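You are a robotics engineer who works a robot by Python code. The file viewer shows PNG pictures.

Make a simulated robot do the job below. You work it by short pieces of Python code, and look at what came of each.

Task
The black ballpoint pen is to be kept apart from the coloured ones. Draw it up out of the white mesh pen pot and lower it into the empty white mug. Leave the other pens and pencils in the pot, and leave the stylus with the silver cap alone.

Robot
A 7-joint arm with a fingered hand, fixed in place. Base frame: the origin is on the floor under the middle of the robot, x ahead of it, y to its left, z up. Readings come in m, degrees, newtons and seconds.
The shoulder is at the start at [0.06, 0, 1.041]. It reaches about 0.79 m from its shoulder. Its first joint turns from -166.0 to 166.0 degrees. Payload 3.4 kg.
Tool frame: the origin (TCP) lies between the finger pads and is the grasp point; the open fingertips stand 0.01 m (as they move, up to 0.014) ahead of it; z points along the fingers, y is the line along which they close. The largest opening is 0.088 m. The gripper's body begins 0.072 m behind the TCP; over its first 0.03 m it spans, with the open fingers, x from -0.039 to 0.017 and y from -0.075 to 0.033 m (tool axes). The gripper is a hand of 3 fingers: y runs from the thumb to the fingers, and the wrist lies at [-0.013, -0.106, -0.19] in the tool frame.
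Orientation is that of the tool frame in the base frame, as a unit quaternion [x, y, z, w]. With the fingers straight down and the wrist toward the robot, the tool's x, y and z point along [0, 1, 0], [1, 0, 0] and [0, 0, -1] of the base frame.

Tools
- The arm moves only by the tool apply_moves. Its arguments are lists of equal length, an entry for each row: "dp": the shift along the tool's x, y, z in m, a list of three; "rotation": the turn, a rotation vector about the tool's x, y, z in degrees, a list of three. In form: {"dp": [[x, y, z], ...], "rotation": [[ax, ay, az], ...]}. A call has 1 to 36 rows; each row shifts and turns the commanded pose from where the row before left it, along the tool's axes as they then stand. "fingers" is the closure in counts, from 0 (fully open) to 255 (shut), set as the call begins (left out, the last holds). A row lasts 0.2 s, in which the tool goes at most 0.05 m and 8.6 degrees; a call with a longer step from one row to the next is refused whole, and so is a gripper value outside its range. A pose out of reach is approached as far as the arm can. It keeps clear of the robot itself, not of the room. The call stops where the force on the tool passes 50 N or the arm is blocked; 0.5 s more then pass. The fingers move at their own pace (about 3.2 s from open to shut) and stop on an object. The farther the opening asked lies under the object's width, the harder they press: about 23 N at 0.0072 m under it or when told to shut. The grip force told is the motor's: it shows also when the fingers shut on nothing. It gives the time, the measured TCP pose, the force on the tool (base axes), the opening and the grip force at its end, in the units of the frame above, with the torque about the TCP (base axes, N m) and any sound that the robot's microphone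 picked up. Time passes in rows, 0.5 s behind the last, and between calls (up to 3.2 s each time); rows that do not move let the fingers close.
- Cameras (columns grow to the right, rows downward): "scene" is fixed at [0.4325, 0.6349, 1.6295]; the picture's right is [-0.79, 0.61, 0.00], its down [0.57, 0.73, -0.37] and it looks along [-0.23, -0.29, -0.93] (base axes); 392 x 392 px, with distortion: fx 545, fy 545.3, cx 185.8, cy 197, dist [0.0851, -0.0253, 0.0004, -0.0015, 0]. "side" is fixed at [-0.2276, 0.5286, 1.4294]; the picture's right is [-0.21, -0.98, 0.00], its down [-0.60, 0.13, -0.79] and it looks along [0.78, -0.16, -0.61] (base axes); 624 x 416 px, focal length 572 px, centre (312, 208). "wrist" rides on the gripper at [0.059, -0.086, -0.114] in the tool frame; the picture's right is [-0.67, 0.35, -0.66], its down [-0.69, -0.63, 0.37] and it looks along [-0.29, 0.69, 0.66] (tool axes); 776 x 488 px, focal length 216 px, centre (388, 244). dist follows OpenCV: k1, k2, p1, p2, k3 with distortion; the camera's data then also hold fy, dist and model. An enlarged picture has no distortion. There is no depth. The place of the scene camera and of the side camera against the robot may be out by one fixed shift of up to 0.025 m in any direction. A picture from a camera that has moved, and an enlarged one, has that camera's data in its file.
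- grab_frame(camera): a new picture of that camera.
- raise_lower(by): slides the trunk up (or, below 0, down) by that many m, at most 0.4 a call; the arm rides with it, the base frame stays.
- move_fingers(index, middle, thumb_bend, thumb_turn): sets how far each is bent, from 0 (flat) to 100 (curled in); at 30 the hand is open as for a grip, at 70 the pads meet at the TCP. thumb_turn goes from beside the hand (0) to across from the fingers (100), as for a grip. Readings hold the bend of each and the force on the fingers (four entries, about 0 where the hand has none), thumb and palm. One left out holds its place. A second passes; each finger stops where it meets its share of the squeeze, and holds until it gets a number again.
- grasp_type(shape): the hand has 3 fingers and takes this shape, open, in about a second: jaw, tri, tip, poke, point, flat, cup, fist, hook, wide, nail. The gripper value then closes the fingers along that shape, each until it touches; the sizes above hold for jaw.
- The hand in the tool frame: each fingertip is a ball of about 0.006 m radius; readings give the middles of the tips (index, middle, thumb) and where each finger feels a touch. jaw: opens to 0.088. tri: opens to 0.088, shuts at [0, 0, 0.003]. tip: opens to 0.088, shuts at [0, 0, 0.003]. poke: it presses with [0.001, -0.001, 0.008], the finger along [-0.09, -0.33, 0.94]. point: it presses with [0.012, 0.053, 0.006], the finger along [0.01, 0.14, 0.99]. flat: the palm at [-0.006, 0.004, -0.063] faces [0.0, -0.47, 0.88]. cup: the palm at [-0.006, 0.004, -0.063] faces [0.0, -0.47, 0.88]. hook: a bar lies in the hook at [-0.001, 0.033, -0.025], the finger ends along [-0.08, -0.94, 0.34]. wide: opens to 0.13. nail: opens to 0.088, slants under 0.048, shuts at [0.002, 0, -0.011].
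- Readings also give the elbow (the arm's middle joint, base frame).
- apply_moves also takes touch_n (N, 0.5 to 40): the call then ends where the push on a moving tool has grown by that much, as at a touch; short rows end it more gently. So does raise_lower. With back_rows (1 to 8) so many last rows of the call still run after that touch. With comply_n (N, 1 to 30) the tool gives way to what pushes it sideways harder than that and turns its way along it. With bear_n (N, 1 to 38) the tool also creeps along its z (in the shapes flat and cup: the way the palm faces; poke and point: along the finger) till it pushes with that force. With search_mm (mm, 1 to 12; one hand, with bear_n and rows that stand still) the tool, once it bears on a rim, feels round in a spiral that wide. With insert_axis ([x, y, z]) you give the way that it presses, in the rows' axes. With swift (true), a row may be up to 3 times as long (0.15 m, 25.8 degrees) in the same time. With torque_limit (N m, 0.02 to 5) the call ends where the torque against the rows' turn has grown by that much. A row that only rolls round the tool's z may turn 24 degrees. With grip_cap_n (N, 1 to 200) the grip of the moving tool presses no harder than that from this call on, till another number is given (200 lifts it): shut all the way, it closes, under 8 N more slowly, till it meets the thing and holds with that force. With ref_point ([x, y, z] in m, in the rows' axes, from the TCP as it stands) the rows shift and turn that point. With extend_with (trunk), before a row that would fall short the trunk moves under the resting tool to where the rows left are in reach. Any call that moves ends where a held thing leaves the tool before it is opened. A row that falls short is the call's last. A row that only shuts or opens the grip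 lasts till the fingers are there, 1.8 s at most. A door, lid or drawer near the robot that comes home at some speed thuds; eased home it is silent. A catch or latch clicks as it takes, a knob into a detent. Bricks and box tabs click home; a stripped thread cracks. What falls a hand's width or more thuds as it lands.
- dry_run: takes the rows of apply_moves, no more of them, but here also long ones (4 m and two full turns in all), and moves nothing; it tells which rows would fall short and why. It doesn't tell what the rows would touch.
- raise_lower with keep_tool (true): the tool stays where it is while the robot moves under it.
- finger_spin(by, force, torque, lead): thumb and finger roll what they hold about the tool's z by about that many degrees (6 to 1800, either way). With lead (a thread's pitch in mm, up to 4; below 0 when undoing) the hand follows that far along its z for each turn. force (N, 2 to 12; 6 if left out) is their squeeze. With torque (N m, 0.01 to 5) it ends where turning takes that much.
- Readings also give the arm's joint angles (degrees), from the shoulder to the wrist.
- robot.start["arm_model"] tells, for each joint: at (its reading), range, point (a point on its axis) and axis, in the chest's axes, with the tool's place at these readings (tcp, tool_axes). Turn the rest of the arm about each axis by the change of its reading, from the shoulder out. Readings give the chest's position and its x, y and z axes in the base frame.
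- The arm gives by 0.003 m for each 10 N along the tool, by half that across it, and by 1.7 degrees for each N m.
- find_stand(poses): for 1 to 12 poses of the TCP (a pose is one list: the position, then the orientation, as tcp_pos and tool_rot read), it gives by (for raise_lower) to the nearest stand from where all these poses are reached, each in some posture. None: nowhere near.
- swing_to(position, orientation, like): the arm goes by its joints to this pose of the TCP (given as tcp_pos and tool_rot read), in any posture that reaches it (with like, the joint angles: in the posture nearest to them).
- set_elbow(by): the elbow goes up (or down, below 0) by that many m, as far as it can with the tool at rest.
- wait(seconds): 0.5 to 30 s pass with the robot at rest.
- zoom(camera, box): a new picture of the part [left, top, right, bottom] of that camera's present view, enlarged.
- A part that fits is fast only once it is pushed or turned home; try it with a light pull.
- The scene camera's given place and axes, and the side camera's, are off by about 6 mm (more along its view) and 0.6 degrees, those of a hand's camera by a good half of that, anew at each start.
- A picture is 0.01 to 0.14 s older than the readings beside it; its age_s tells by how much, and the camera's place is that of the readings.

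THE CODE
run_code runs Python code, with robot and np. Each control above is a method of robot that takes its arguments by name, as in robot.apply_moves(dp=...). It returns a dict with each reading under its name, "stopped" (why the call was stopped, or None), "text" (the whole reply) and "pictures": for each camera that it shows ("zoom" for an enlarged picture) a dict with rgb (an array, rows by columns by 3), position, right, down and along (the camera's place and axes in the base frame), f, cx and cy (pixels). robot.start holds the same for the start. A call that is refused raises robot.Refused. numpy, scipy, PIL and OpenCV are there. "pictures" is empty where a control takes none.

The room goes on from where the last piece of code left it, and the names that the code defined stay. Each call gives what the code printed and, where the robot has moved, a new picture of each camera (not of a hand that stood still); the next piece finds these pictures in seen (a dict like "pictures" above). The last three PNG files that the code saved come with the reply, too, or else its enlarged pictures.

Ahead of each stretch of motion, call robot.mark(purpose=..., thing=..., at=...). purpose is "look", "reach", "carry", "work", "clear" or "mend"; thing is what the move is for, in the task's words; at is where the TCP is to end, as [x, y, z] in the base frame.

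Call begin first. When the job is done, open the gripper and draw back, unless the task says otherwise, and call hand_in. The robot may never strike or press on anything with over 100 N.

Request:
begin()

```text
The code runs in /workdir/runs/start0.
clock: 0.0
tcp_pos: [0.2843, 0.2862, 1.1238]
tool_rot: [0.707, 0.707, 0.0, 0.0]
ft_force: [0.8, 0.7, -0.3]
ft_torque: [0.0, 0.0, 0.0]
opening: 0.0873
gripper_force: 0.1
shape: jaw
bend: [30.0, 30.0, 30.0, 97.0]
finger forces: [0.1, 0.0, 0.0, 0.1, 0.0, 0.0]
fingertips: [[0.0054, 0.049, 0.0018], [-0.0095, 0.0502, 0.0033], [0.0004, -0.0498, -0.0001]]
joint angles: [-47.7, -11.2, 16.1, 104.8, -31.5, 71.0, 70.4]
elbow: [0.0433, -0.0075, 1.3018]
trunk travel left (down, up): [-0.514, 0.076]
chest position: [-0.001, -0.0001, 1.0414]
chest axes: [[1.0, 0.0004, 0.0008], [-0.0004, 1.0, -0.0009], [-0.0008, 0.0009, 1.0]]
at 0 s; pictures: scene, wrist, side
```

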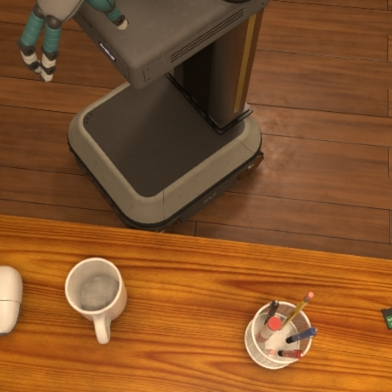

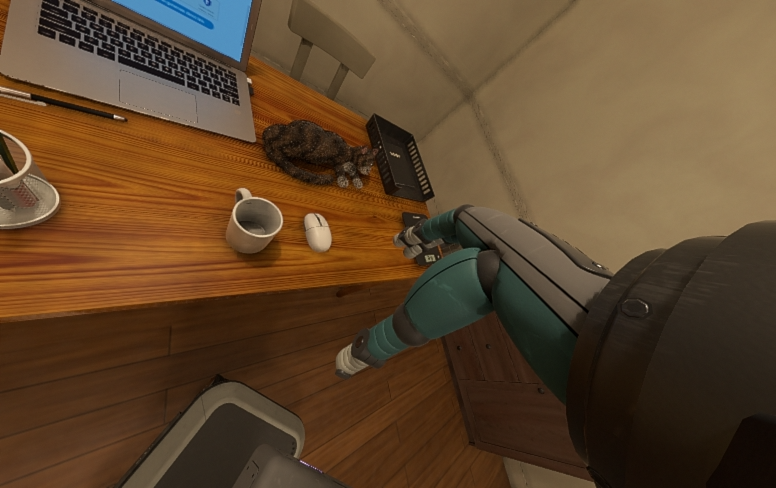

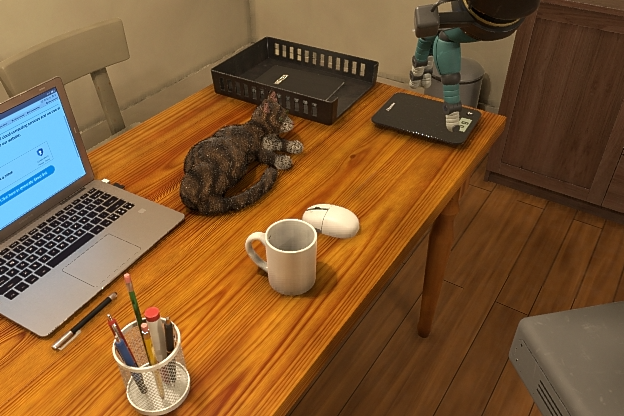

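```python
from PIL import Image
print(robot.start.keys())
for k,p in robot.start['pictures'].items():
    print(k,{a:b for a,b in p.items() if a!='rgb'})
print(robot.start['arm_model'])
z1=robot.zoom(camera='scene',box=[235,280,335,380])['pictures']['zoom']
z2=robot.zoom(camera='side',box=[80,265,230,415])['pictures']['zoom']
for i,z in enumerate([z1,z2]):
    print({a:b for a,b in z.items() if a!='rgb'},z['rgb'].shape)
    Image.fromarray(z['rgb']).save(f'z{i+1}.png')
```

```text
dict_keys(['stopped', 'text', 'clock', 'tcp_pos', 'tool_rot', 'ft_force', 'ft_torque', 'opening', 'gripper_force', 'shape', 'bend', 'finger forces', 'fingertips', 'joint angles', 'elbow', 'trunk travel left (down, up)', 'chest position', 'chest axes', 'pictures', 'arm_model'])
scene {'position': array([0.4325, 0.6349, 1.6295]), 'right': array([-0.7915,  0.6112,  0.    ]), 'down': array([ 0.5673,  0.7347, -0.372 ]), 'along': array([-0.2274, -0.2945, -0.9282]), 'f': 545.0, 'cx': 185.8, 'cy': 197.0, 'fy': 545.3, 'dist': array([ 0.0851, -0.0253,  0.0004, -0.0015,  0.    ]), 'model': 'radial', 'age_s': 0.044}
wrist {'position': array([0.1979, 0.3454, 1.2385]), 'right': array([ 0.3489, -0.669 ,  0.6563]), 'down': array([-0.6293, -0.6861, -0.3648]), 'along': array([ 0.6944, -0.2857, -0.6604]), 'f': 216.2, 'cx': 388.0, 'cy': 244.0, 'age_s': 0.037}
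side {'position': array([-0.2276,  0.5286,  1.4294]), 'right': array([-0.2072, -0.9783,  0.    ]), 'down': array([-0.5967,  0.1264, -0.7925]), 'along': array([ 0.7753, -0.1642, -0.6099]), 'f': 571.5, 'cx': 312.0, 'cy': 208.0, 'age_s': 0.022}
{'at': [-47.75, -11.2, 16.06, 104.77, -31.54, 71.0, 70.45], 'range': [[-164.0, 164.0], [-84.0, 118.0], [-147.0, 147.0], [2.0, 147.0], [-164.0, 164.0], [-115.0, 115.0], [-172.0, 172.0]], 'point': [[0.0607, -0.0008, -0.1532], [0.0608, -0.0009, 0.0003], [0.0507, -0.0122, 0.0769], [0.0417, -0.0083, 0.2621], [0.0857, 0.0832, 0.2894], [0.1803, 0.2715, 0.2748], [0.2224, 0.2715, 0.2188]], 'axis': [[-0.0008, 0.0009, -1.0], [-0.7402, 0.6724, 0.0012], [-0.1299, -0.1447, 0.9809], [-0.8938, 0.4453, -0.0527], [0.4481, 0.8913, -0.0692], [-0.7534, 0.3348, -0.566], [0.601, 0.0011, -0.7993]], 'slides': [False, False, False, False, False, False, False], 'tcp': [0.286, 0.2844, 0.0849], 'tool_axes': [[-0.0006, 1.0, 0.0009], [1.0, 0.0006, -0.0011], [-0.0011, 0.0009, -1.0]]}
{'position': array([0.4325, 0.6349, 1.6295]), 'right': array([-0.7915,  0.6112,  0.    ]), 'down': array([ 0.5673,  0.7347, -0.372 ]), 'along': array([-0.2274, -0.2945, -0.9282]), 'f': 2148.7, 'cx': -192.4, 'cy': -323.4, 'age_s': 0.044} (392, 392, 3)
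{'position': array([-0.2276,  0.5286,  1.4294]), 'right': array([-0.2072, -0.9783,  0.    ]), 'down': array([-0.5967,  0.1264, -0.7925]), 'along': array([ 0.7753, -0.1642, -0.6099]), 'f': 1584.9, 'cx': 747.4, 'cy': -158.1, 'age_s': 0.022} (416, 624, 3)
at 0 s; pictures: z1.png, z2.png
```

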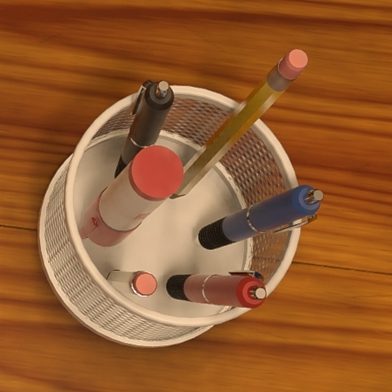

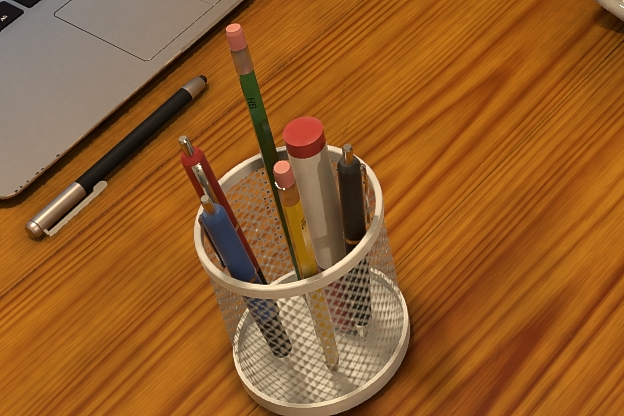

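```python
import cv2
def ray(p,u,v):
    if 'dist' in p:
        K=np.array([[p['f'],0,p['cx']],[0,p.get('fy',p['f']),p['cy']],[0,0,1]])
        x,y=cv2.undistortPoints(np.array([[[u,v]]],float),K,np.array(p['dist']))[0,0]
    else:
        x,y=(u-p['cx'])/p['f'],(v-p['cy'])/p['f']
    d=np.array(p['along'])+x*np.array(p['right'])+y*np.array(p['down'])
    return np.array(p['position']),d/np.linalg.norm(d)
def tri(*rs):
    A=np.zeros((3,3));b=np.zeros(3)
    for o,d in rs:
        M=np.eye(3)-np.outer(d,d);A+=M;b+=M@o
    X=np.linalg.solve(A,b)
    return X,[float(np.linalg.norm(np.cross(X-o,d))) for o,d in rs]
def proj(p,X):
    d=np.array(X)-p['position'];z=d@p['along']
    return np.array([p['cx']+p['f']*(d@p['right'])/z,p['cy']+p['f']*(d@p['down'])/z])
np.set_printoptions(precision=4,suppress=True)
pts={'black':((162,88),(347,149)),'marker':((157,171),(304,131)),'yellow':((297,59),(283,167)),'blue':((317,196),(206,199)),'red':((260,293),(185,139)),'green':((145,284),(234,28))}
for k,(a,b) in pts.items():
    print(k,tri(ray(z1,*a),ray(z2,*b)))
z3=robot.zoom(camera='scene',box=[50,250,150,350])['pictures']['zoom']
z4=robot.zoom(camera='side',box=[220,205,370,305])['pictures']['zoom']
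z5=robot.zoom(camera='side',box=[115,300,219,370])['pictures']['zoom']
for i,z in enumerate([z3,z4,z5]):
    Image.fromarray(z['rgb']).resize((z['rgb'].shape[1]*2,z['rgb'].shape[0]*2),Image.LANCZOS).save(f'z{i+3}.png')
```

```text
black (array([0.2536, 0.599 , 0.9138]), [0.002143298755794942, 0.0021432987557950364])
marker (array([0.272 , 0.6182, 0.9094]), [0.0018087823182542165, 0.0018087823182545493])
yellow (array([0.2208, 0.6199, 0.9443]), [0.0019191255116310958, 0.0019191255116311522])
blue (array([0.237 , 0.6563, 0.9148]), [0.001803928020216462, 0.001803928020216532])
red (array([0.2725, 0.6673, 0.9149]), [0.0014324788467533006, 0.0014324788467534075])
green (array([0.3054, 0.6426, 0.9445]), [0.001618222850132651, 0.0016182228501326714])
at 0 s; pictures: z3.png, z4.png, z5.png
```

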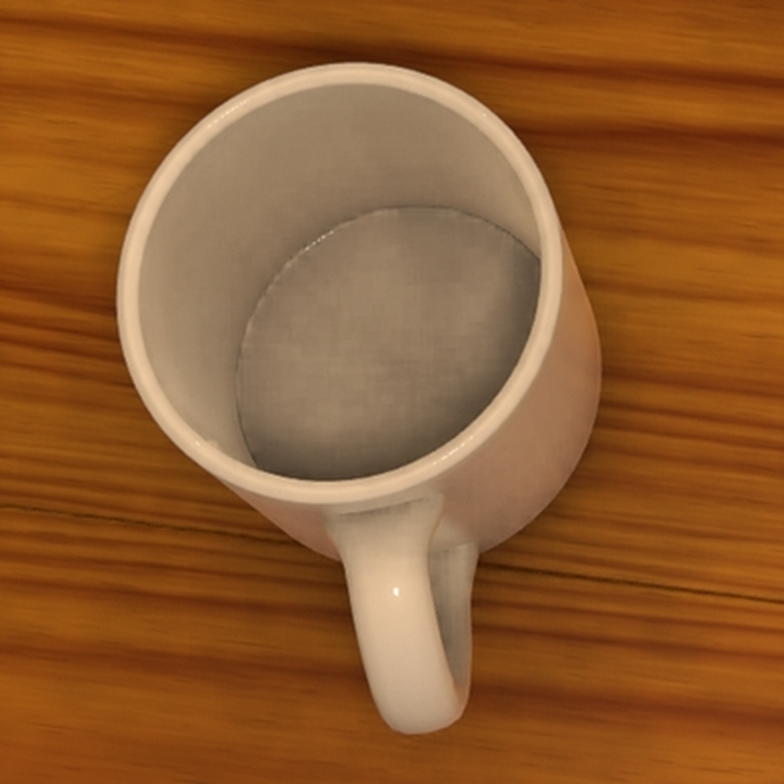

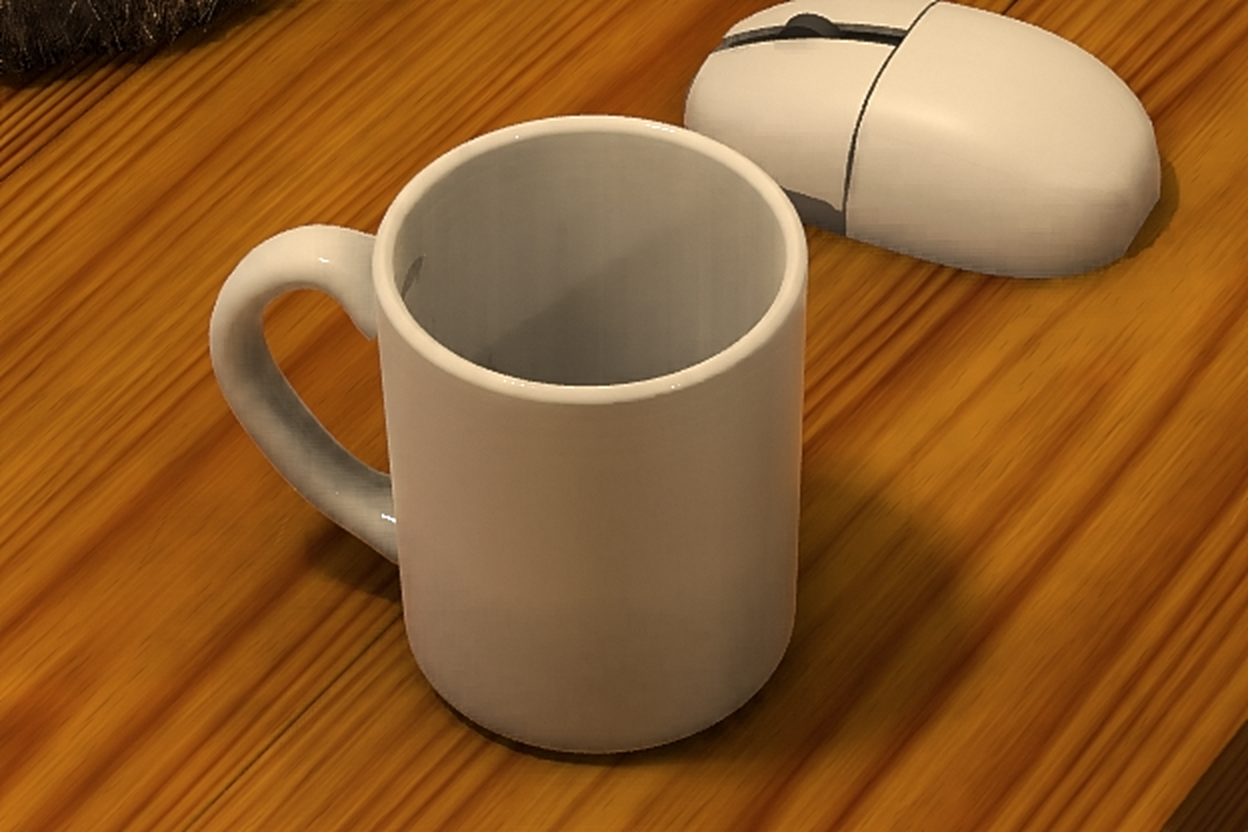

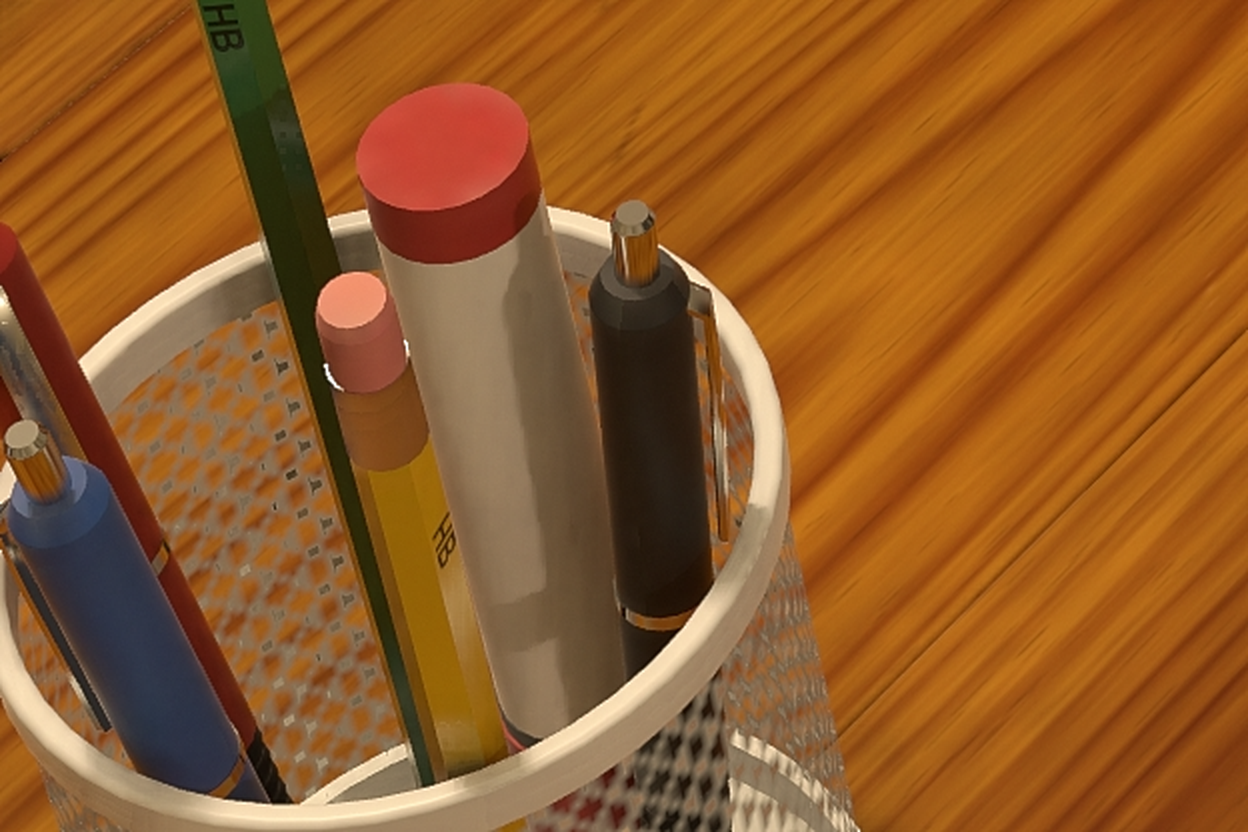

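```python
from scipy.spatial.transform import Rotation as Rot
from PIL import ImageDraw
s=robot.start
R0=Rot.from_quat(s['tool_rot']).as_matrix();P0=np.array(s['tcp_pos'])
tips=[P0+R0@np.array(t) for t in s['fingertips']]
print(tips)
z6=robot.zoom(camera='scene',box=[0,0,140,140])['pictures']['zoom']
z7=robot.zoom(camera='side',box=[370,40,520,140])['pictures']['zoom']
def show(z,name,pts=(),sc=2,lines=()):
    im=Image.fromarray(z['rgb']).resize((z['rgb'].shape[1]*sc,z['rgb'].shape[0]*sc),Image.LANCZOS)
    d=ImageDraw.Draw(im)
    for X in pts:
        u,v=proj(z,X)*sc
        d.ellipse([u-3,v-3,u+3,v+3],outline=(0,255,255))
    for L in lines:
        d.line([tuple(proj(z,X)*sc) for X in L],fill=(0,255,0))
    im.save(name)
show(z6,'a.png',tips);show(z7,'b.png',tips)
z8=robot.zoom(camera='wrist',box=[190,170,350,270])['pictures']['zoom']
show(z8,'c.png',sc=1)
```

```text
[array([0.3333, 0.2916, 1.122 ]), array([0.3345, 0.2767, 1.1205]), array([0.2345, 0.2866, 1.1239])]
at 0 s; pictures: a.png, b.png, c.png
```

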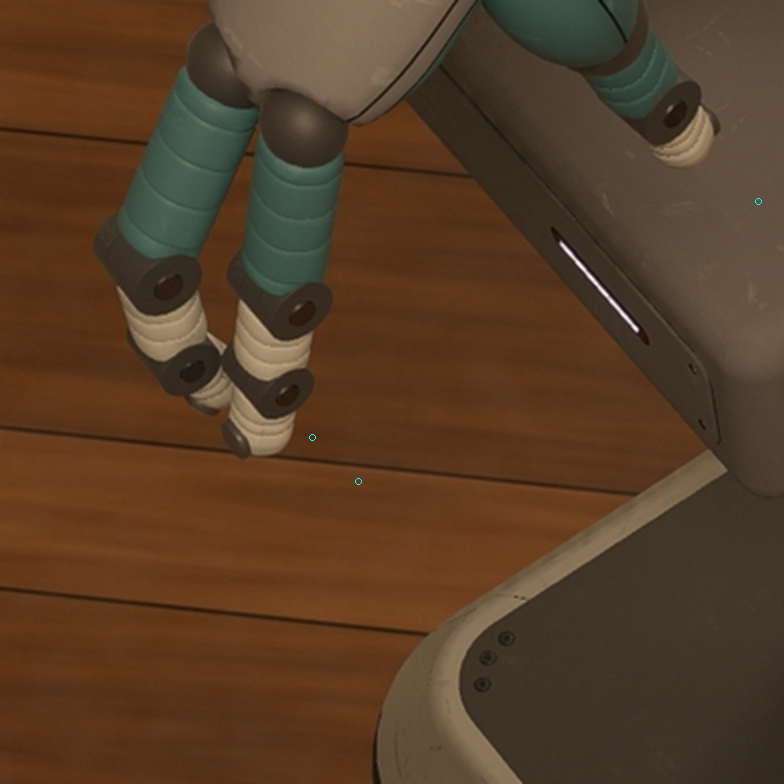

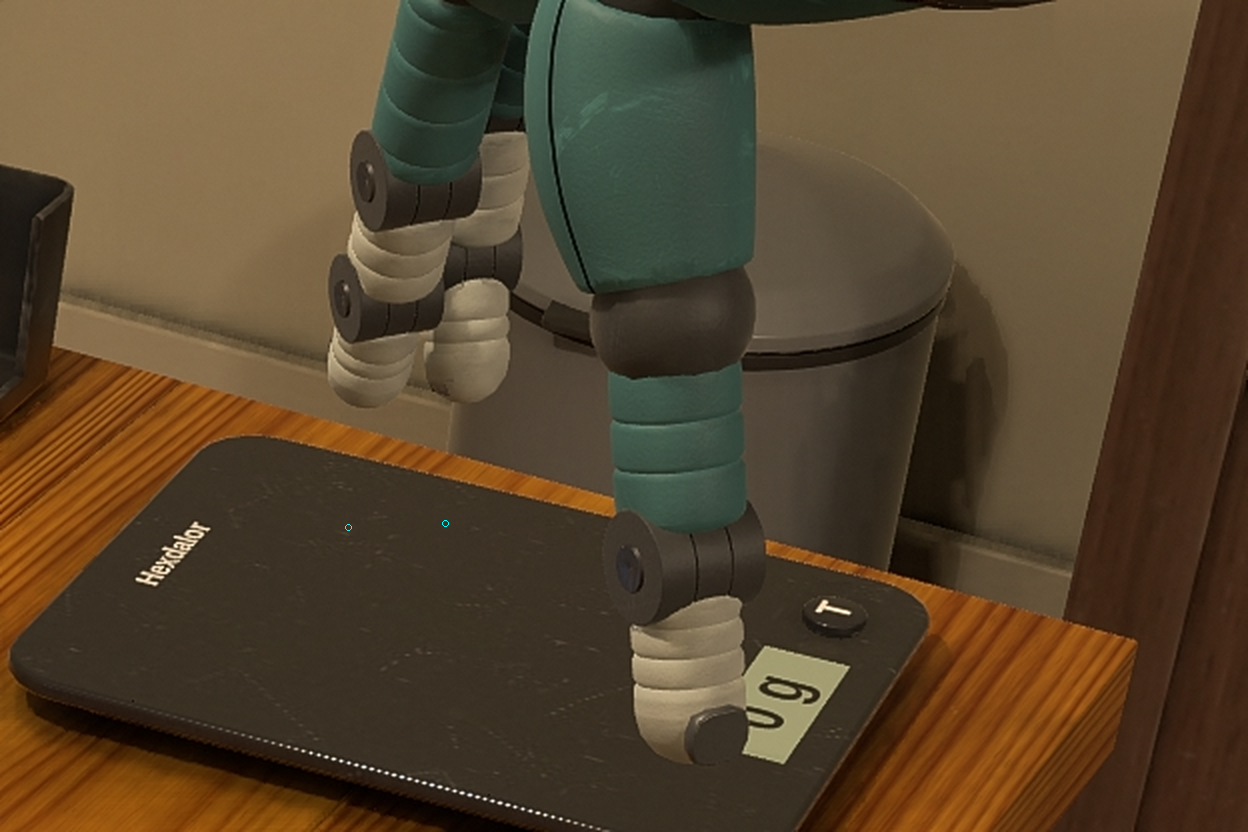

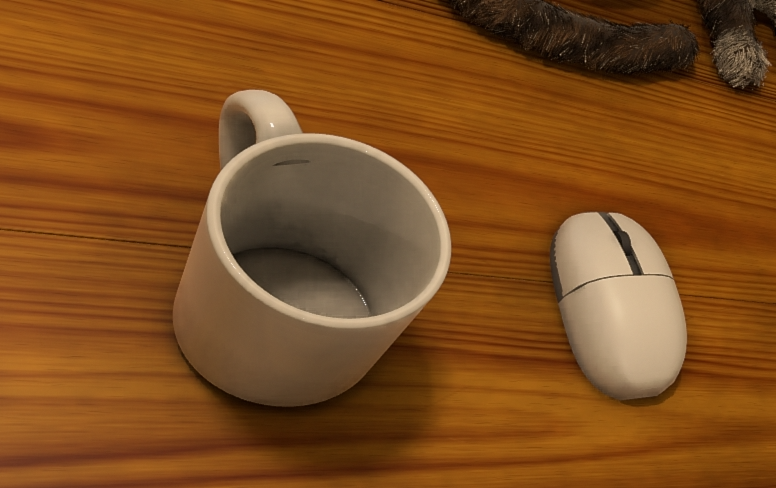

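```python
from scipy.optimize import least_squares
obs=[((265,430),(367,370)),((213,385),(468,364)),((686,140),(685,718))]
for t,(a,b) in zip(tips,obs):
    X,e=tri(ray(z6,a[0]/2,a[1]/2),ray(z7,b[0]/2,b[1]/2));print(X,e,t-X)
def onz(r,z): o,d=r;return o+d*(z-o[2])/d[2]
def fitcirc(sets,x0):
    def f(x):
        return np.array([np.linalg.norm(onz(r,x[2])[:2]-x[:2])-x[3] for r in sets])
    r=least_squares(f,x0);return r.x,np.abs(r.fun).max()
mug_scene=[(355,62),(117,305),(563,270),(335,503),(190,130),(505,122),(180,447),(500,430)]
mug_side=[(595,114),(372,262),(808,258),(590,404),(450,144),(740,150),(440,362),(740,365)]
mug_wr=[(305,133),(206,215),(451,248),(345,328),(240,153),(400,163),(250,291),(420,305)]
rs=[ray(z3,u/2,v/2) for u,v in mug_scene];rd=[ray(z4,u/2,v/2) for u,v in mug_side];rw=[ray(z8,u,v) for u,v in mug_wr]
print('mug',fitcirc(rs+rd,[.45,.45,.87,.04]))
for zz in [.84,.85,.86,.87,.88]:
    for nm,rr in (('scene',rs),('side',rd),('wrist',rw)):
        P=np.array([onz(r,zz)[:2] for r in rr])
        r=least_squares(lambda x:np.linalg.norm(P-x[:2],axis=1)-x[2],[*P.mean(0),.04])
        print(zz,nm,r.x,np.abs(r.fun).max())
pot_scene=[(180,85),(66,200),(300,215),(185,328),(100,119),(265,118),(100,290),(275,283)]
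pot_side=[(300,145),(195,232),(384,205),(280,297),(230,170),(360,163),(215,277),(350,270)]
ps=[ray(z1,u,v) for u,v in pot_scene];pd=[ray(z2,u,v) for u,v in pot_side]
print('pot',fitcirc(ps+pd,[.26,.63,.87,.04]))
z9=robot.zoom(camera='wrist',box=[0,120,190,240])['pictures']['zoom']
show(z9,'c.png',sc=1)
z10=robot.zoom(camera='scene',box=[248,288,318,358])['pictures']['zoom']
show(z10,'a.png',sc=3)
z11=robot.zoom(camera='side',box=[110,346,214,416])['pictures']['zoom']
show(z11,'b.png',sc=2)
```

```text
[0.3448 0.2857 1.1407] [0.0013781829146542425, 0.0013781829146541152] [-0.0115  0.0059 -0.0187]
[0.3468 0.2699 1.1391] [0.0013006357343970261, 0.0013006357343971404] [-0.0123  0.0068 -0.0186]
[0.2445 0.2805 1.1411] [0.0021633754745910617, 0.0021633754745908405] [-0.01    0.0061 -0.0172]
mug (array([0.4301, 0.4206, 0.8647, 0.0404]), np.float64(0.0020585865897246106))
0.84 scene [0.4302 0.4122 0.0415] 0.000296542870139381
0.84 side [0.4588 0.4174 0.0424] 0.0011978546870618084
0.84 wrist [0.4226 0.4241 0.0405] 0.0005514807923840542
0.85 scene [0.4302 0.415  0.041 ] 0.0002927867856524838
0.85 side [0.4471 0.4193 0.0417] 0.0011775313970036685
0.85 wrist [0.4169 0.4221 0.0395] 0.000537641877164291
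0.86 scene [0.4303 0.4178 0.0404] 0.00028903070117193563
0.86 side [0.4355 0.4212 0.041 ] 0.001157208106948908
0.86 wrist [0.4113 0.4201 0.0385] 0.0005238029619187637
0.87 scene [0.4303 0.4206 0.0399] 0.0002852746166439879
0.87 side [0.4239 0.4231 0.0403] 0.0011368848168505016
0.87 wrist [0.4057 0.4182 0.0375] 0.0005099640467982614
0.88 scene [0.4303 0.4234 0.0394] 0.0002815185321759159
0.88 side [0.4122 0.425  0.0396] 0.0011165615269636206
0.88 wrist [0.4    0.4162 0.0364] 0.0004961251316280627
pot (array([0.2624, 0.6312, 0.8662, 0.0416]), np.float64(0.003433255424893464))
at 0 s; pictures: c.png, a.png, b.png
```

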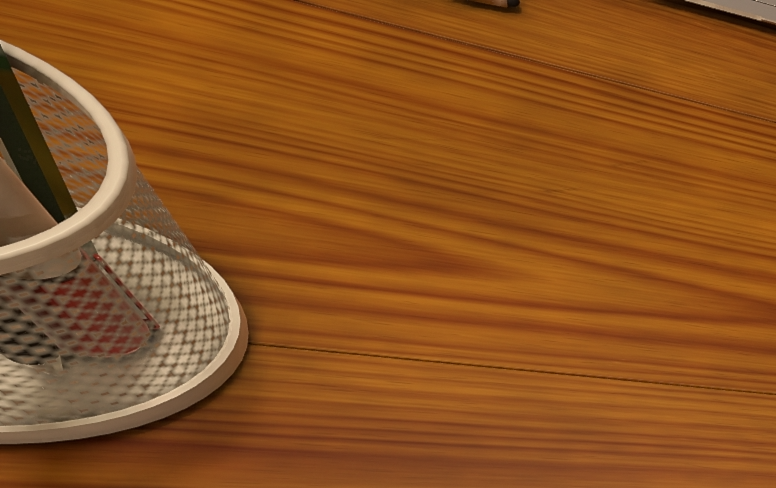

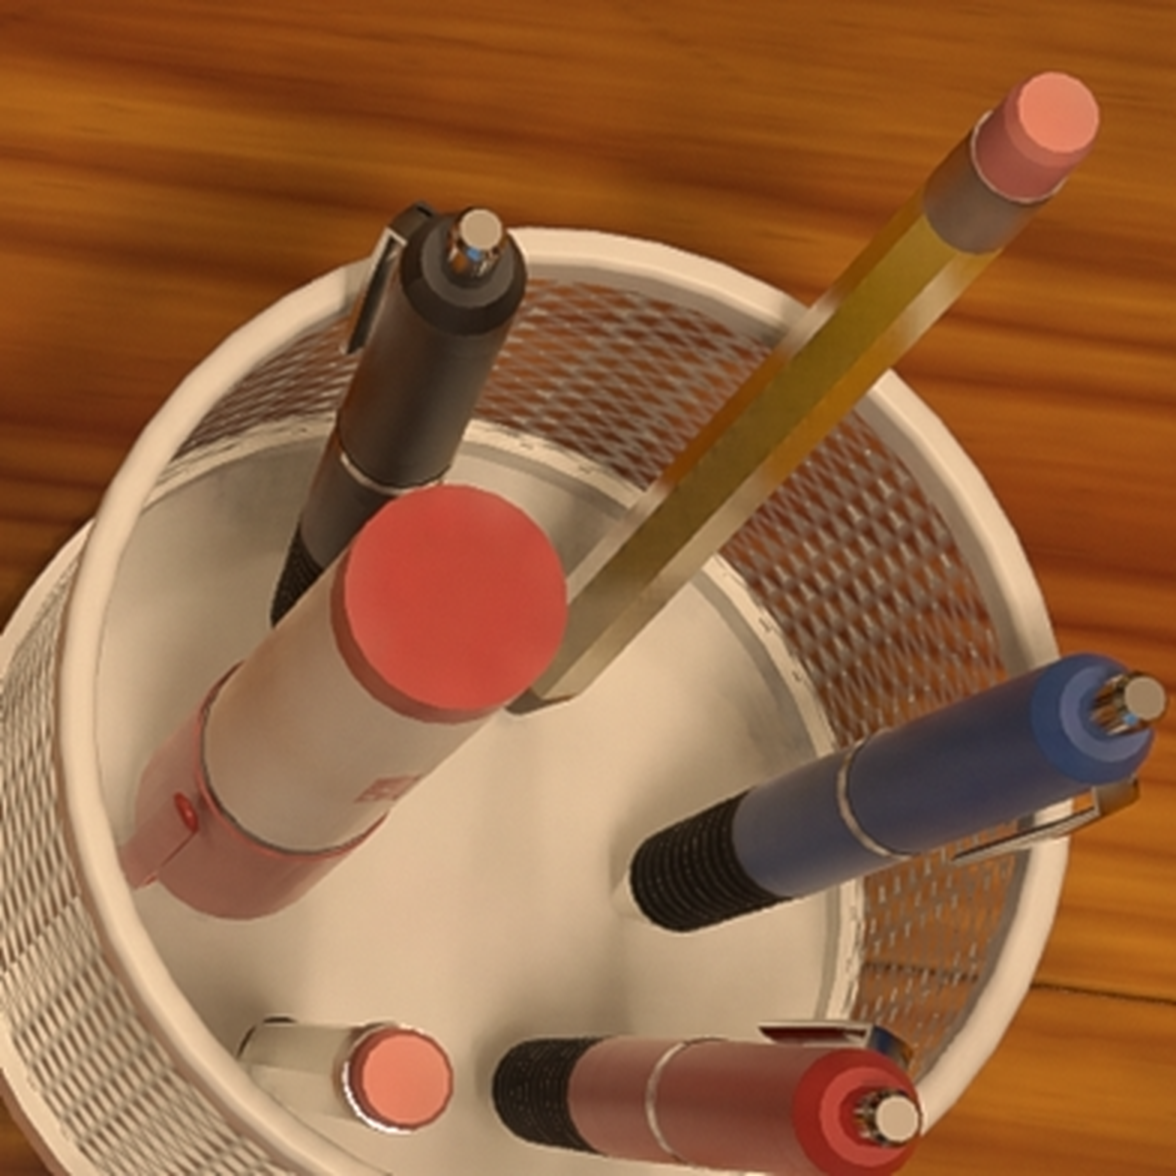

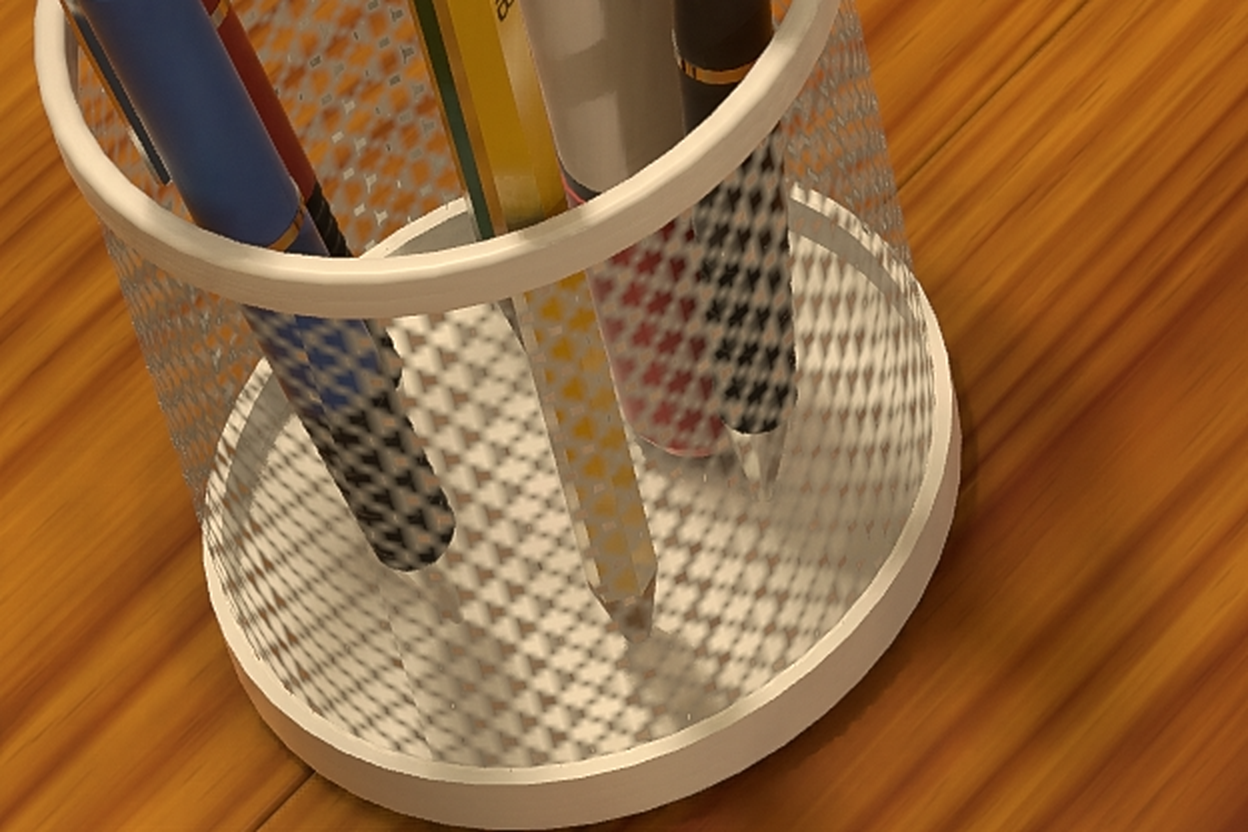

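```python
off=np.array([-0.011,0.0045,-0.018])
def T(a,b): 
    X,e=tri(a,b);return X+off
top=T(ray(z10,481/3,229/3),ray(z5,632/2,213/2))
sh=T(ray(z10,463/3,272/3),ray(z5,640/2,292/2))
ring=T(ray(z10,393/3,432/3),ray(z5,664/2,588/2))
print(top,sh,ring)
ax=(top-ring)/np.linalg.norm(top-ring);print(ax,np.degrees(np.arccos(ax[2])))
tipX,e=tri((top-off,-ax),ray(z11,765/2,502/2));print('tip',tipX+off,e,np.linalg.norm(tipX+off-top))
o,d=ray(z11,765/2,502/2);print('tip w',tri((o+off,d),ray(z9,62,373)))
# pot base
for zz in (.765,.77,.775,.78):
    P=np.array([onz(ray(z11,u/2,v/2),zz)[:2] for u,v in [(203,540),(300,715),(520,785),(750,715),(900,570),(948,380),(890,245)]])
    r=least_squares(lambda x:np.linalg.norm(P-x[:2],axis=1)-x[2],[*P.mean(0),.04]);print(zz,r.x)
ytop=T(ray(z10,1058/3,113/3),ray(z5,352/2,300/2)); ybot=T(ray(z10,540/3,675/3),ray(z11,622/2,575/2))
mtop=T(ray(z10,456/3,597/3),ray(z5,443/2,147/2)); mbot=T(ray(z10,232/3,820/3),ray(z11,688/2,405/2))
print('yellow',ytop,ybot,'marker',mtop,mbot)
def atz(a,b,z): return a+(b-a)*(z-a[2])/(b[2]-a[2])
for z in (.865,.875,.885):
    g=atz(top,ring,z);print(z,g,atz(ytop,ybot,z)-g,atz(mtop,mbot,z)-g)
def ori(yaw,tilt):
    return (Rot.from_euler('z',yaw,degrees=True)*Rot.from_euler('x',tilt,degrees=True)*Rot.from_matrix([[0,1,0],[1,0,0],[0,0,-1]]))
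def rows(P,Q,way):
    dp=[];ro=[]
    for p,q in way:
        dp.append((Q.inv().apply(p-P)).tolist());ro.append(np.degrees((Q.inv()*q).as_rotvec()).tolist());P,Q=p,q
    return dict(dp=dp,rotation=ro)
Q0=Rot.from_quat(s['tool_rot'])
g=atz(top,ring,.873)
for tilt in (55,70,80):
    Q=ori(-18,tilt);zt=Q.apply([0,0,1])
    way=[(g-0.07*zt,Q),(g,Q),(g+[0,0,.125],Q),(np.array([.419,.424,1.0]),ori(-35,tilt)),(np.array([.41,.41,.875]),ori(-35,tilt))]
    print(tilt,robot.dry_run(**rows(P0,Q0,way))['text'])
```

```text
[0.2422 0.6033 0.8976] [0.2426 0.6043 0.8857] [0.2443 0.6087 0.8385]
[-0.0355 -0.0905  0.9953] 5.576658152227609
tip [0.2472 0.6174 0.7559] [0.001195940614771934, 0.0011959406147717278] 0.14256206817262487
tip w (array([0.2508, 0.6188, 0.7502]), [0.0007083320720636051, 0.000708332072063303])
0.765 [0.2751 0.6356 0.0418]
0.77 [0.2713 0.6348 0.0414]
0.775 [0.2676 0.634  0.0411]
0.78 [0.2638 0.6332 0.0408]
yellow [0.2096 0.6246 0.9267] [0.232  0.6301 0.7684] marker [0.2609 0.623  0.8914] [0.2603 0.6235 0.7588]
0.865 [0.2434 0.6063 0.865 ] [-0.025   0.0205  0.    ] [0.0174 0.0168 0.    ]
0.875 [0.243  0.6054 0.875 ] [-0.0261  0.0211  0.    ] [0.0178 0.0177 0.    ]
0.885 [0.2426 0.6044 0.885 ] [-0.0272  0.0216  0.    ] [0.0182 0.0186 0.    ]
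55 every row is in reach
fingertips at the last pose, as now bent (base frame): [[0.454, 0.385, 0.88], [0.45, 0.378, 0.868], [0.37, 0.439, 0.876]]
70 would fall short: row 1, 2, 3, 5 (row 1: joint 5, 7 at its end (1 is at the shoulder); short by 0.03 m and 7.0 degrees; another posture of the arm reaches the last pose; with extend_with the robot looks for a place from which the rows are in reach)
fingertips at the last pose, as now bent (base frame): [[0.453, 0.384, 0.881], [0.451, 0.38, 0.867], [0.37, 0.439, 0.876]]
80 would fall short: row 1, 2, 3, 4, 5 (row 1: joint 5, 7 at its end (1 is at the shoulder); short by 0.067 m and 16.0 degrees; another posture of the arm reaches the last pose; with extend_with the robot looks for a place from which the rows are in reach)
fingertips at the last pose, as now bent (base frame): [[0.453, 0.384, 0.881], [0.453, 0.382, 0.867], [0.37, 0.439, 0.876]]
at 0 s; pictures: scene, wrist, side
```

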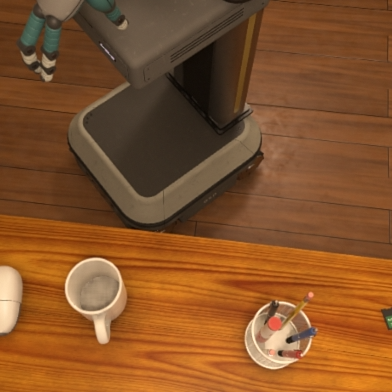

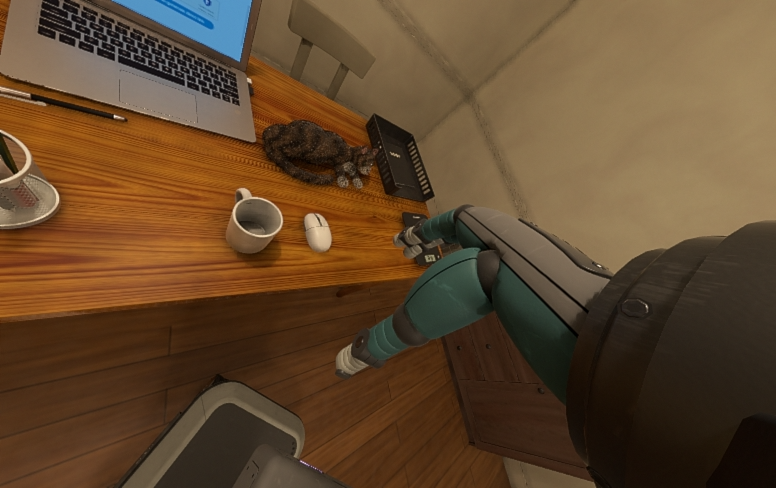

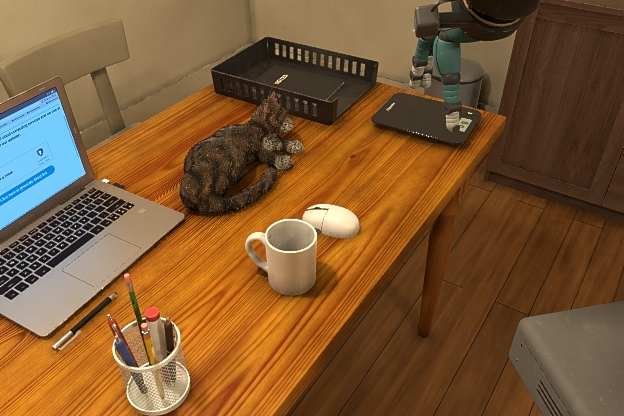

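```python
from scipy.spatial.transform import Slerp
def path(P,Q,P1,Q1,n,ctrl=None,rot_end=1.0):
    sl=Slerp([0,1],Rot.concatenate([Q,Q1]));out=[]
    for i in range(1,n+1):
        t=i/n;u=0.6*(t*t*(3-2*t))+0.4*t
        p=(1-u)*P+u*P1 if ctrl is None else (1-u)**2*P+2*u*(1-u)*ctrl+u*u*P1
        out.append((p,sl(min(1,u/rot_end))))
    return out
for yaw in (-22,-30):
  for tilt in (55,60,65,70,75):
    Q=ori(yaw,tilt);zt=Q.apply([0,0,1])
    way=path(P0,Q0,g-0.05*zt,Q,14,ctrl=g-0.18*zt)+[(g,Q),(g+[0,0,.125],Q),(np.array([.419,.424,1.0]),ori(-50,tilt)),(np.array([.41,.41,.875]),ori(-50,tilt))]
    print(yaw,tilt,robot.dry_run(**rows(P0,Q0,way))['text'].split('\n')[0])
am=s['arm_model']
def fk(q):
    R=np.eye(3);t=np.zeros(3);pts=[]
    for i in range(7):
        a=np.array(am['axis'][i]);p=np.array(am['point'][i])
        pts.append(R@p+t)
        Ri=Rot.from_rotvec(a/np.linalg.norm(a)*np.radians(q[i]-am['at'][i])).as_matrix()
        t=R@(p-Ri@p)+t;R=R@Ri
    return R@np.array(am['tcp'])+t,R@np.array(am['tool_axes']).T,pts
def ik(P,Q,q0,ch):
    def f(q):
        p,R,_=fk(q);return np.r_[(p+ch-P)*1000,np.degrees((Rot.from_matrix(R)*Q.inv()).as_rotvec())*5,(q-q0)*0.02]
    return least_squares(f,q0).x
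ch=np.array(s['chest position'])
for tilt in (55,65,75):
    Q=ori(-28,tilt);zt=Q.apply([0,0,1]);q=np.array(am['at'])
    for p,qq in path(P0,Q0,g-0.05*zt,Q,14,ctrl=g-0.18*zt): q=ik(p,qq,q,ch)
    print(tilt,q.round(0),[(x+ch).round(3) for x in fk(q)[2][3:]])
```

```text
-22 55 every row is in reach
-22 60 would fall short: row 18 (row 18: joint 5, 7 at its end (1 is at the shoulder); short by 0.012 m and 1.0 degrees; another posture of the arm reaches the last pose; with extend_with the robot looks for a place from which the rows are in reach)
-22 65 would fall short: row 14, 15, 18 (row 14: joint 5, 7 at its end (1 is at the shoulder); short by 0.008 m and 3.0 degrees; another posture of the arm reaches the last pose; with extend_with the robot looks for a place from which the rows are in reach)
-22 70 would fall short: row 12, 13, 14, 15, 16, 18 (row 12: joint 5, 7 at its end (1 is at the shoulder); short by 0.005 m and 2.0 degrees; another posture of the arm reaches the last pose; with extend_with the robot looks for a place from which the rows are in reach)
-22 75 would fall short: row 11, 12, 13, 14, 15, 16, 17, 18 (row 11: joint 5, 7 at its end (1 is at the shoulder); short by 0.005 m and 2.0 degrees; another posture of the arm reaches the last pose; with extend_with the robot looks for a place from which the rows are in reach)
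-30 55 every row is in reach
-30 60 would fall short: row 18 (row 18: joint 5, 7 at its end (1 is at the shoulder); short by 0.012 m and 1.0 degrees; another posture of the arm reaches the last pose; with extend_with the robot looks for a place from which the rows are in reach)
-30 65 would fall short: row 13, 14, 15, 18 (row 13: joint 5, 7 at its end (1 is at the shoulder); short by 0.004 m and 1.0 degrees; another posture of the arm reaches the last pose; with extend_with the robot looks for a place from which the rows are in reach)
-30 70 would fall short: row 12, 13, 14, 15, 16, 18 (row 12: joint 5, 7 at its end (1 is at the shoulder); short by 0.008 m and 3.0 degrees; another posture of the arm reaches the last pose; with extend_with the robot looks for a place from which the rows are in reach)
-30 75 would fall short: row 11, 12, 13, 14, 15, 16, 17, 18 (row 11: joint 5, 7 at its end (1 is at the shoulder); short by 0.008 m and 3.0 degrees; another posture of the arm reaches the last pose; with extend_with the robot looks for a place from which the rows are in reach)
55 [-80.  52.  16.  82. -90.  66. 192.] [array([0.091, 0.221, 1.178]), array([0.083, 0.318, 1.138]), array([0.054, 0.475, 1.   ]), array([0.113, 0.496, 0.968])]
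65 [ -80.   54.   17.   86. -102.   70.  208.] [array([0.092, 0.227, 1.167]), array([0.081, 0.319, 1.117]), array([0.045, 0.459, 0.963]), array([0.106, 0.484, 0.939])]
75 [ -80.   59.   17.   86. -111.   77.  222.] [array([0.093, 0.237, 1.147]), array([0.08 , 0.323, 1.088]), array([0.039, 0.448, 0.923]), array([0.102, 0.476, 0.908])]
at 0 s; pictures: scene, wrist, side
```

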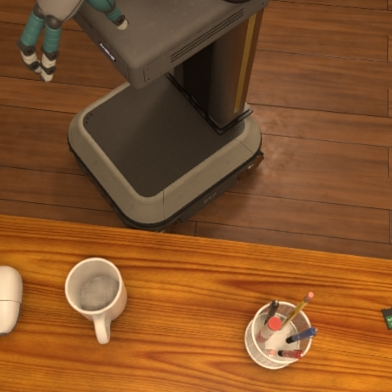

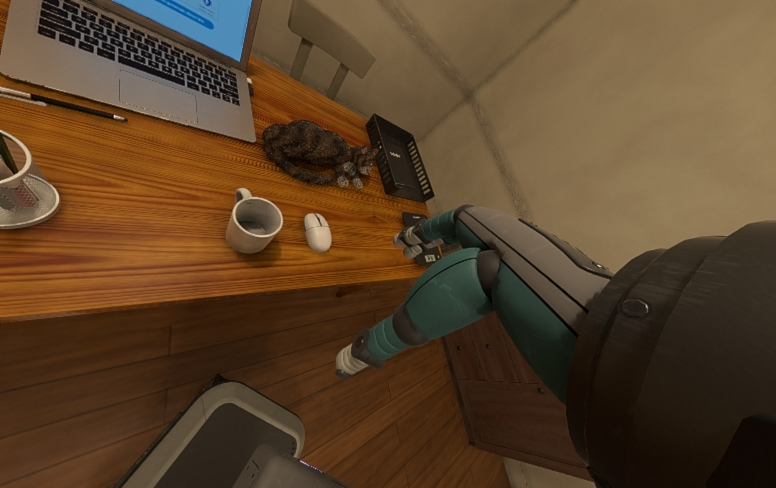

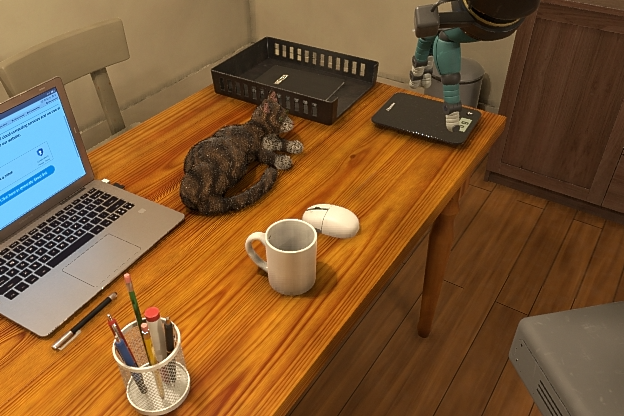

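```python
Qg=ori(-25,45);zt=Qg.apply([0,0,1])
pre=g-0.043*zt
way=path(P0,Q0,pre,Qg,15,ctrl=g-0.18*zt)
rr=rows(P0,Q0,way)
print(np.linalg.norm(rr['dp'],axis=1).max(),np.linalg.norm(rr['rotation'],axis=1).max())
t=robot.dry_run(**rr)['text'];print(t)
assert t.startswith('every row')
robot.mark(purpose='reach',thing='black ballpoint pen',at=(g-0.003*zt).tolist())
r=robot.grasp_type(shape='tip');print(r['text'])
r=robot.apply_moves(**rr,fingers=178);print(r['text']);print(pre)
```

```text
0.034181462898313156 4.42939721583233
every row is in reach
fingertips at the last pose, as now bent (base frame): [[0.277, 0.561, 0.907], [0.274, 0.552, 0.897], [0.186, 0.599, 0.904]]
clock: 0.9
tcp_pos: [0.2843, 0.2865, 1.1234]
tool_rot: [0.708, 0.707, 0.0, 0.002]
ft_force: [0.1, 0.4, 0.3]
ft_torque: [-0.01, -0.03, -0.03]
opening: 0.0881
gripper_force: 0.0
shape: tip
bend: [31.0, 90.0, 33.0, 97.0]
finger forces: [0.0, 0.0, 0.1, 0.0, 0.0, 0.0]
fingertips: [[0.0004, 0.0487, 0.0017], [-0.0078, -0.0032, -0.0356], [0.0004, -0.0498, -0.0001]]
joint angles: [-47.8, -11.1, 16.1, 104.8, -31.6, 71.0, 70.6]
elbow: [0.0433, -0.0075, 1.3018]
trunk travel left (down, up): [-0.514, 0.076]
chest position: [-0.001, -0.0001, 1.0414]
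chest axes: [[1.0, 0.0, 0.0008], [0.0, 1.0, -0.0009], [-0.0008, 0.0009, 1.0]]
clock: 5.2
tcp_pos: [0.2311, 0.5782, 0.9047]
tool_rot: [0.779, 0.496, 0.324, -0.206]
ft_force: [0.5, 0.5, 0.2]
ft_torque: [-0.01, -0.03, 0.03]
opening: 0.025
gripper_force: 0.0
shape: tip
bend: [57.0, 93.0, 59.0, 100.0]
finger forces: [0.0, 0.0, 0.0, 0.1, 0.0, 0.1]
fingertips: [[-0.0004, 0.019, 0.0035], [-0.0064, -0.0031, -0.0392], [0.0001, -0.02, 0.0027]]
joint angles: [-89.4, 49.1, -1.7, 76.6, -68.1, 55.3, 171.9]
elbow: [0.0636, 0.2208, 1.1845]
joints allow a turn about the tool's z of: [90.0, -20.0]
trunk travel left (down, up): [-0.514, 0.076]
chest position: [-0.0007, 0.0023, 1.0402]
chest axes: [[1.0, 0.0, 0.0008], [0.0, 1.0, -0.0015], [-0.0008, 0.0015, 1.0]]
[0.2302 0.578  0.9034]
at 5 s; pictures: scene, wrist, side
```

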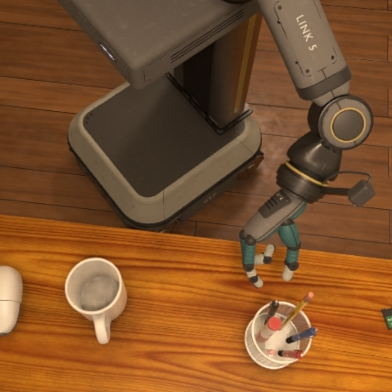

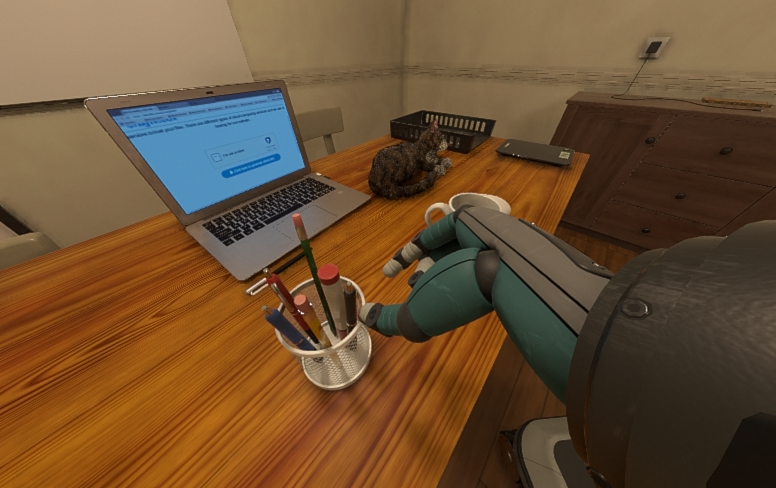

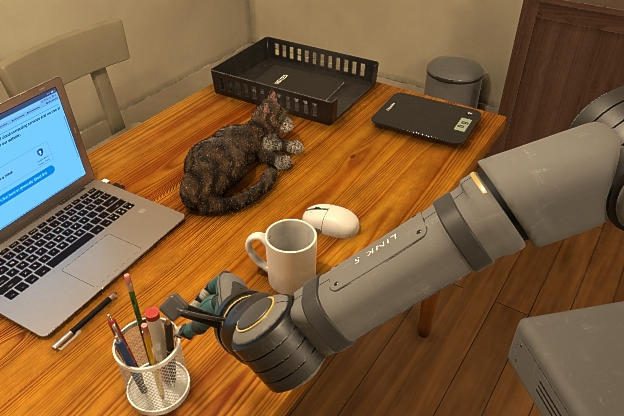

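```python
def state(r):
    P=np.array(r['tcp_pos']);Q=Rot.from_quat(r['tool_rot']);return P,Q,[P+Q.apply(t) for t in r['fingertips']]
P,Q,tp=state(r)
za=robot.zoom(camera='scene',box=[238,258,308,328])['pictures']['zoom']
zb=robot.zoom(camera='side',box=[125,285,229,355])['pictures']['zoom']
zc=robot.zoom(camera='wrist',box=[280,245,430,340])['pictures']['zoom']
show(za,'a.png',[x-off for x in tp+[top,g]],3);show(zb,'b.png',[x-off for x in tp+[top,g]],2);show(zc,'c.png',tp+[top,g,ytop,mtop],2)
```

```text
at 5 s; pictures: a.png, b.png, c.png
```

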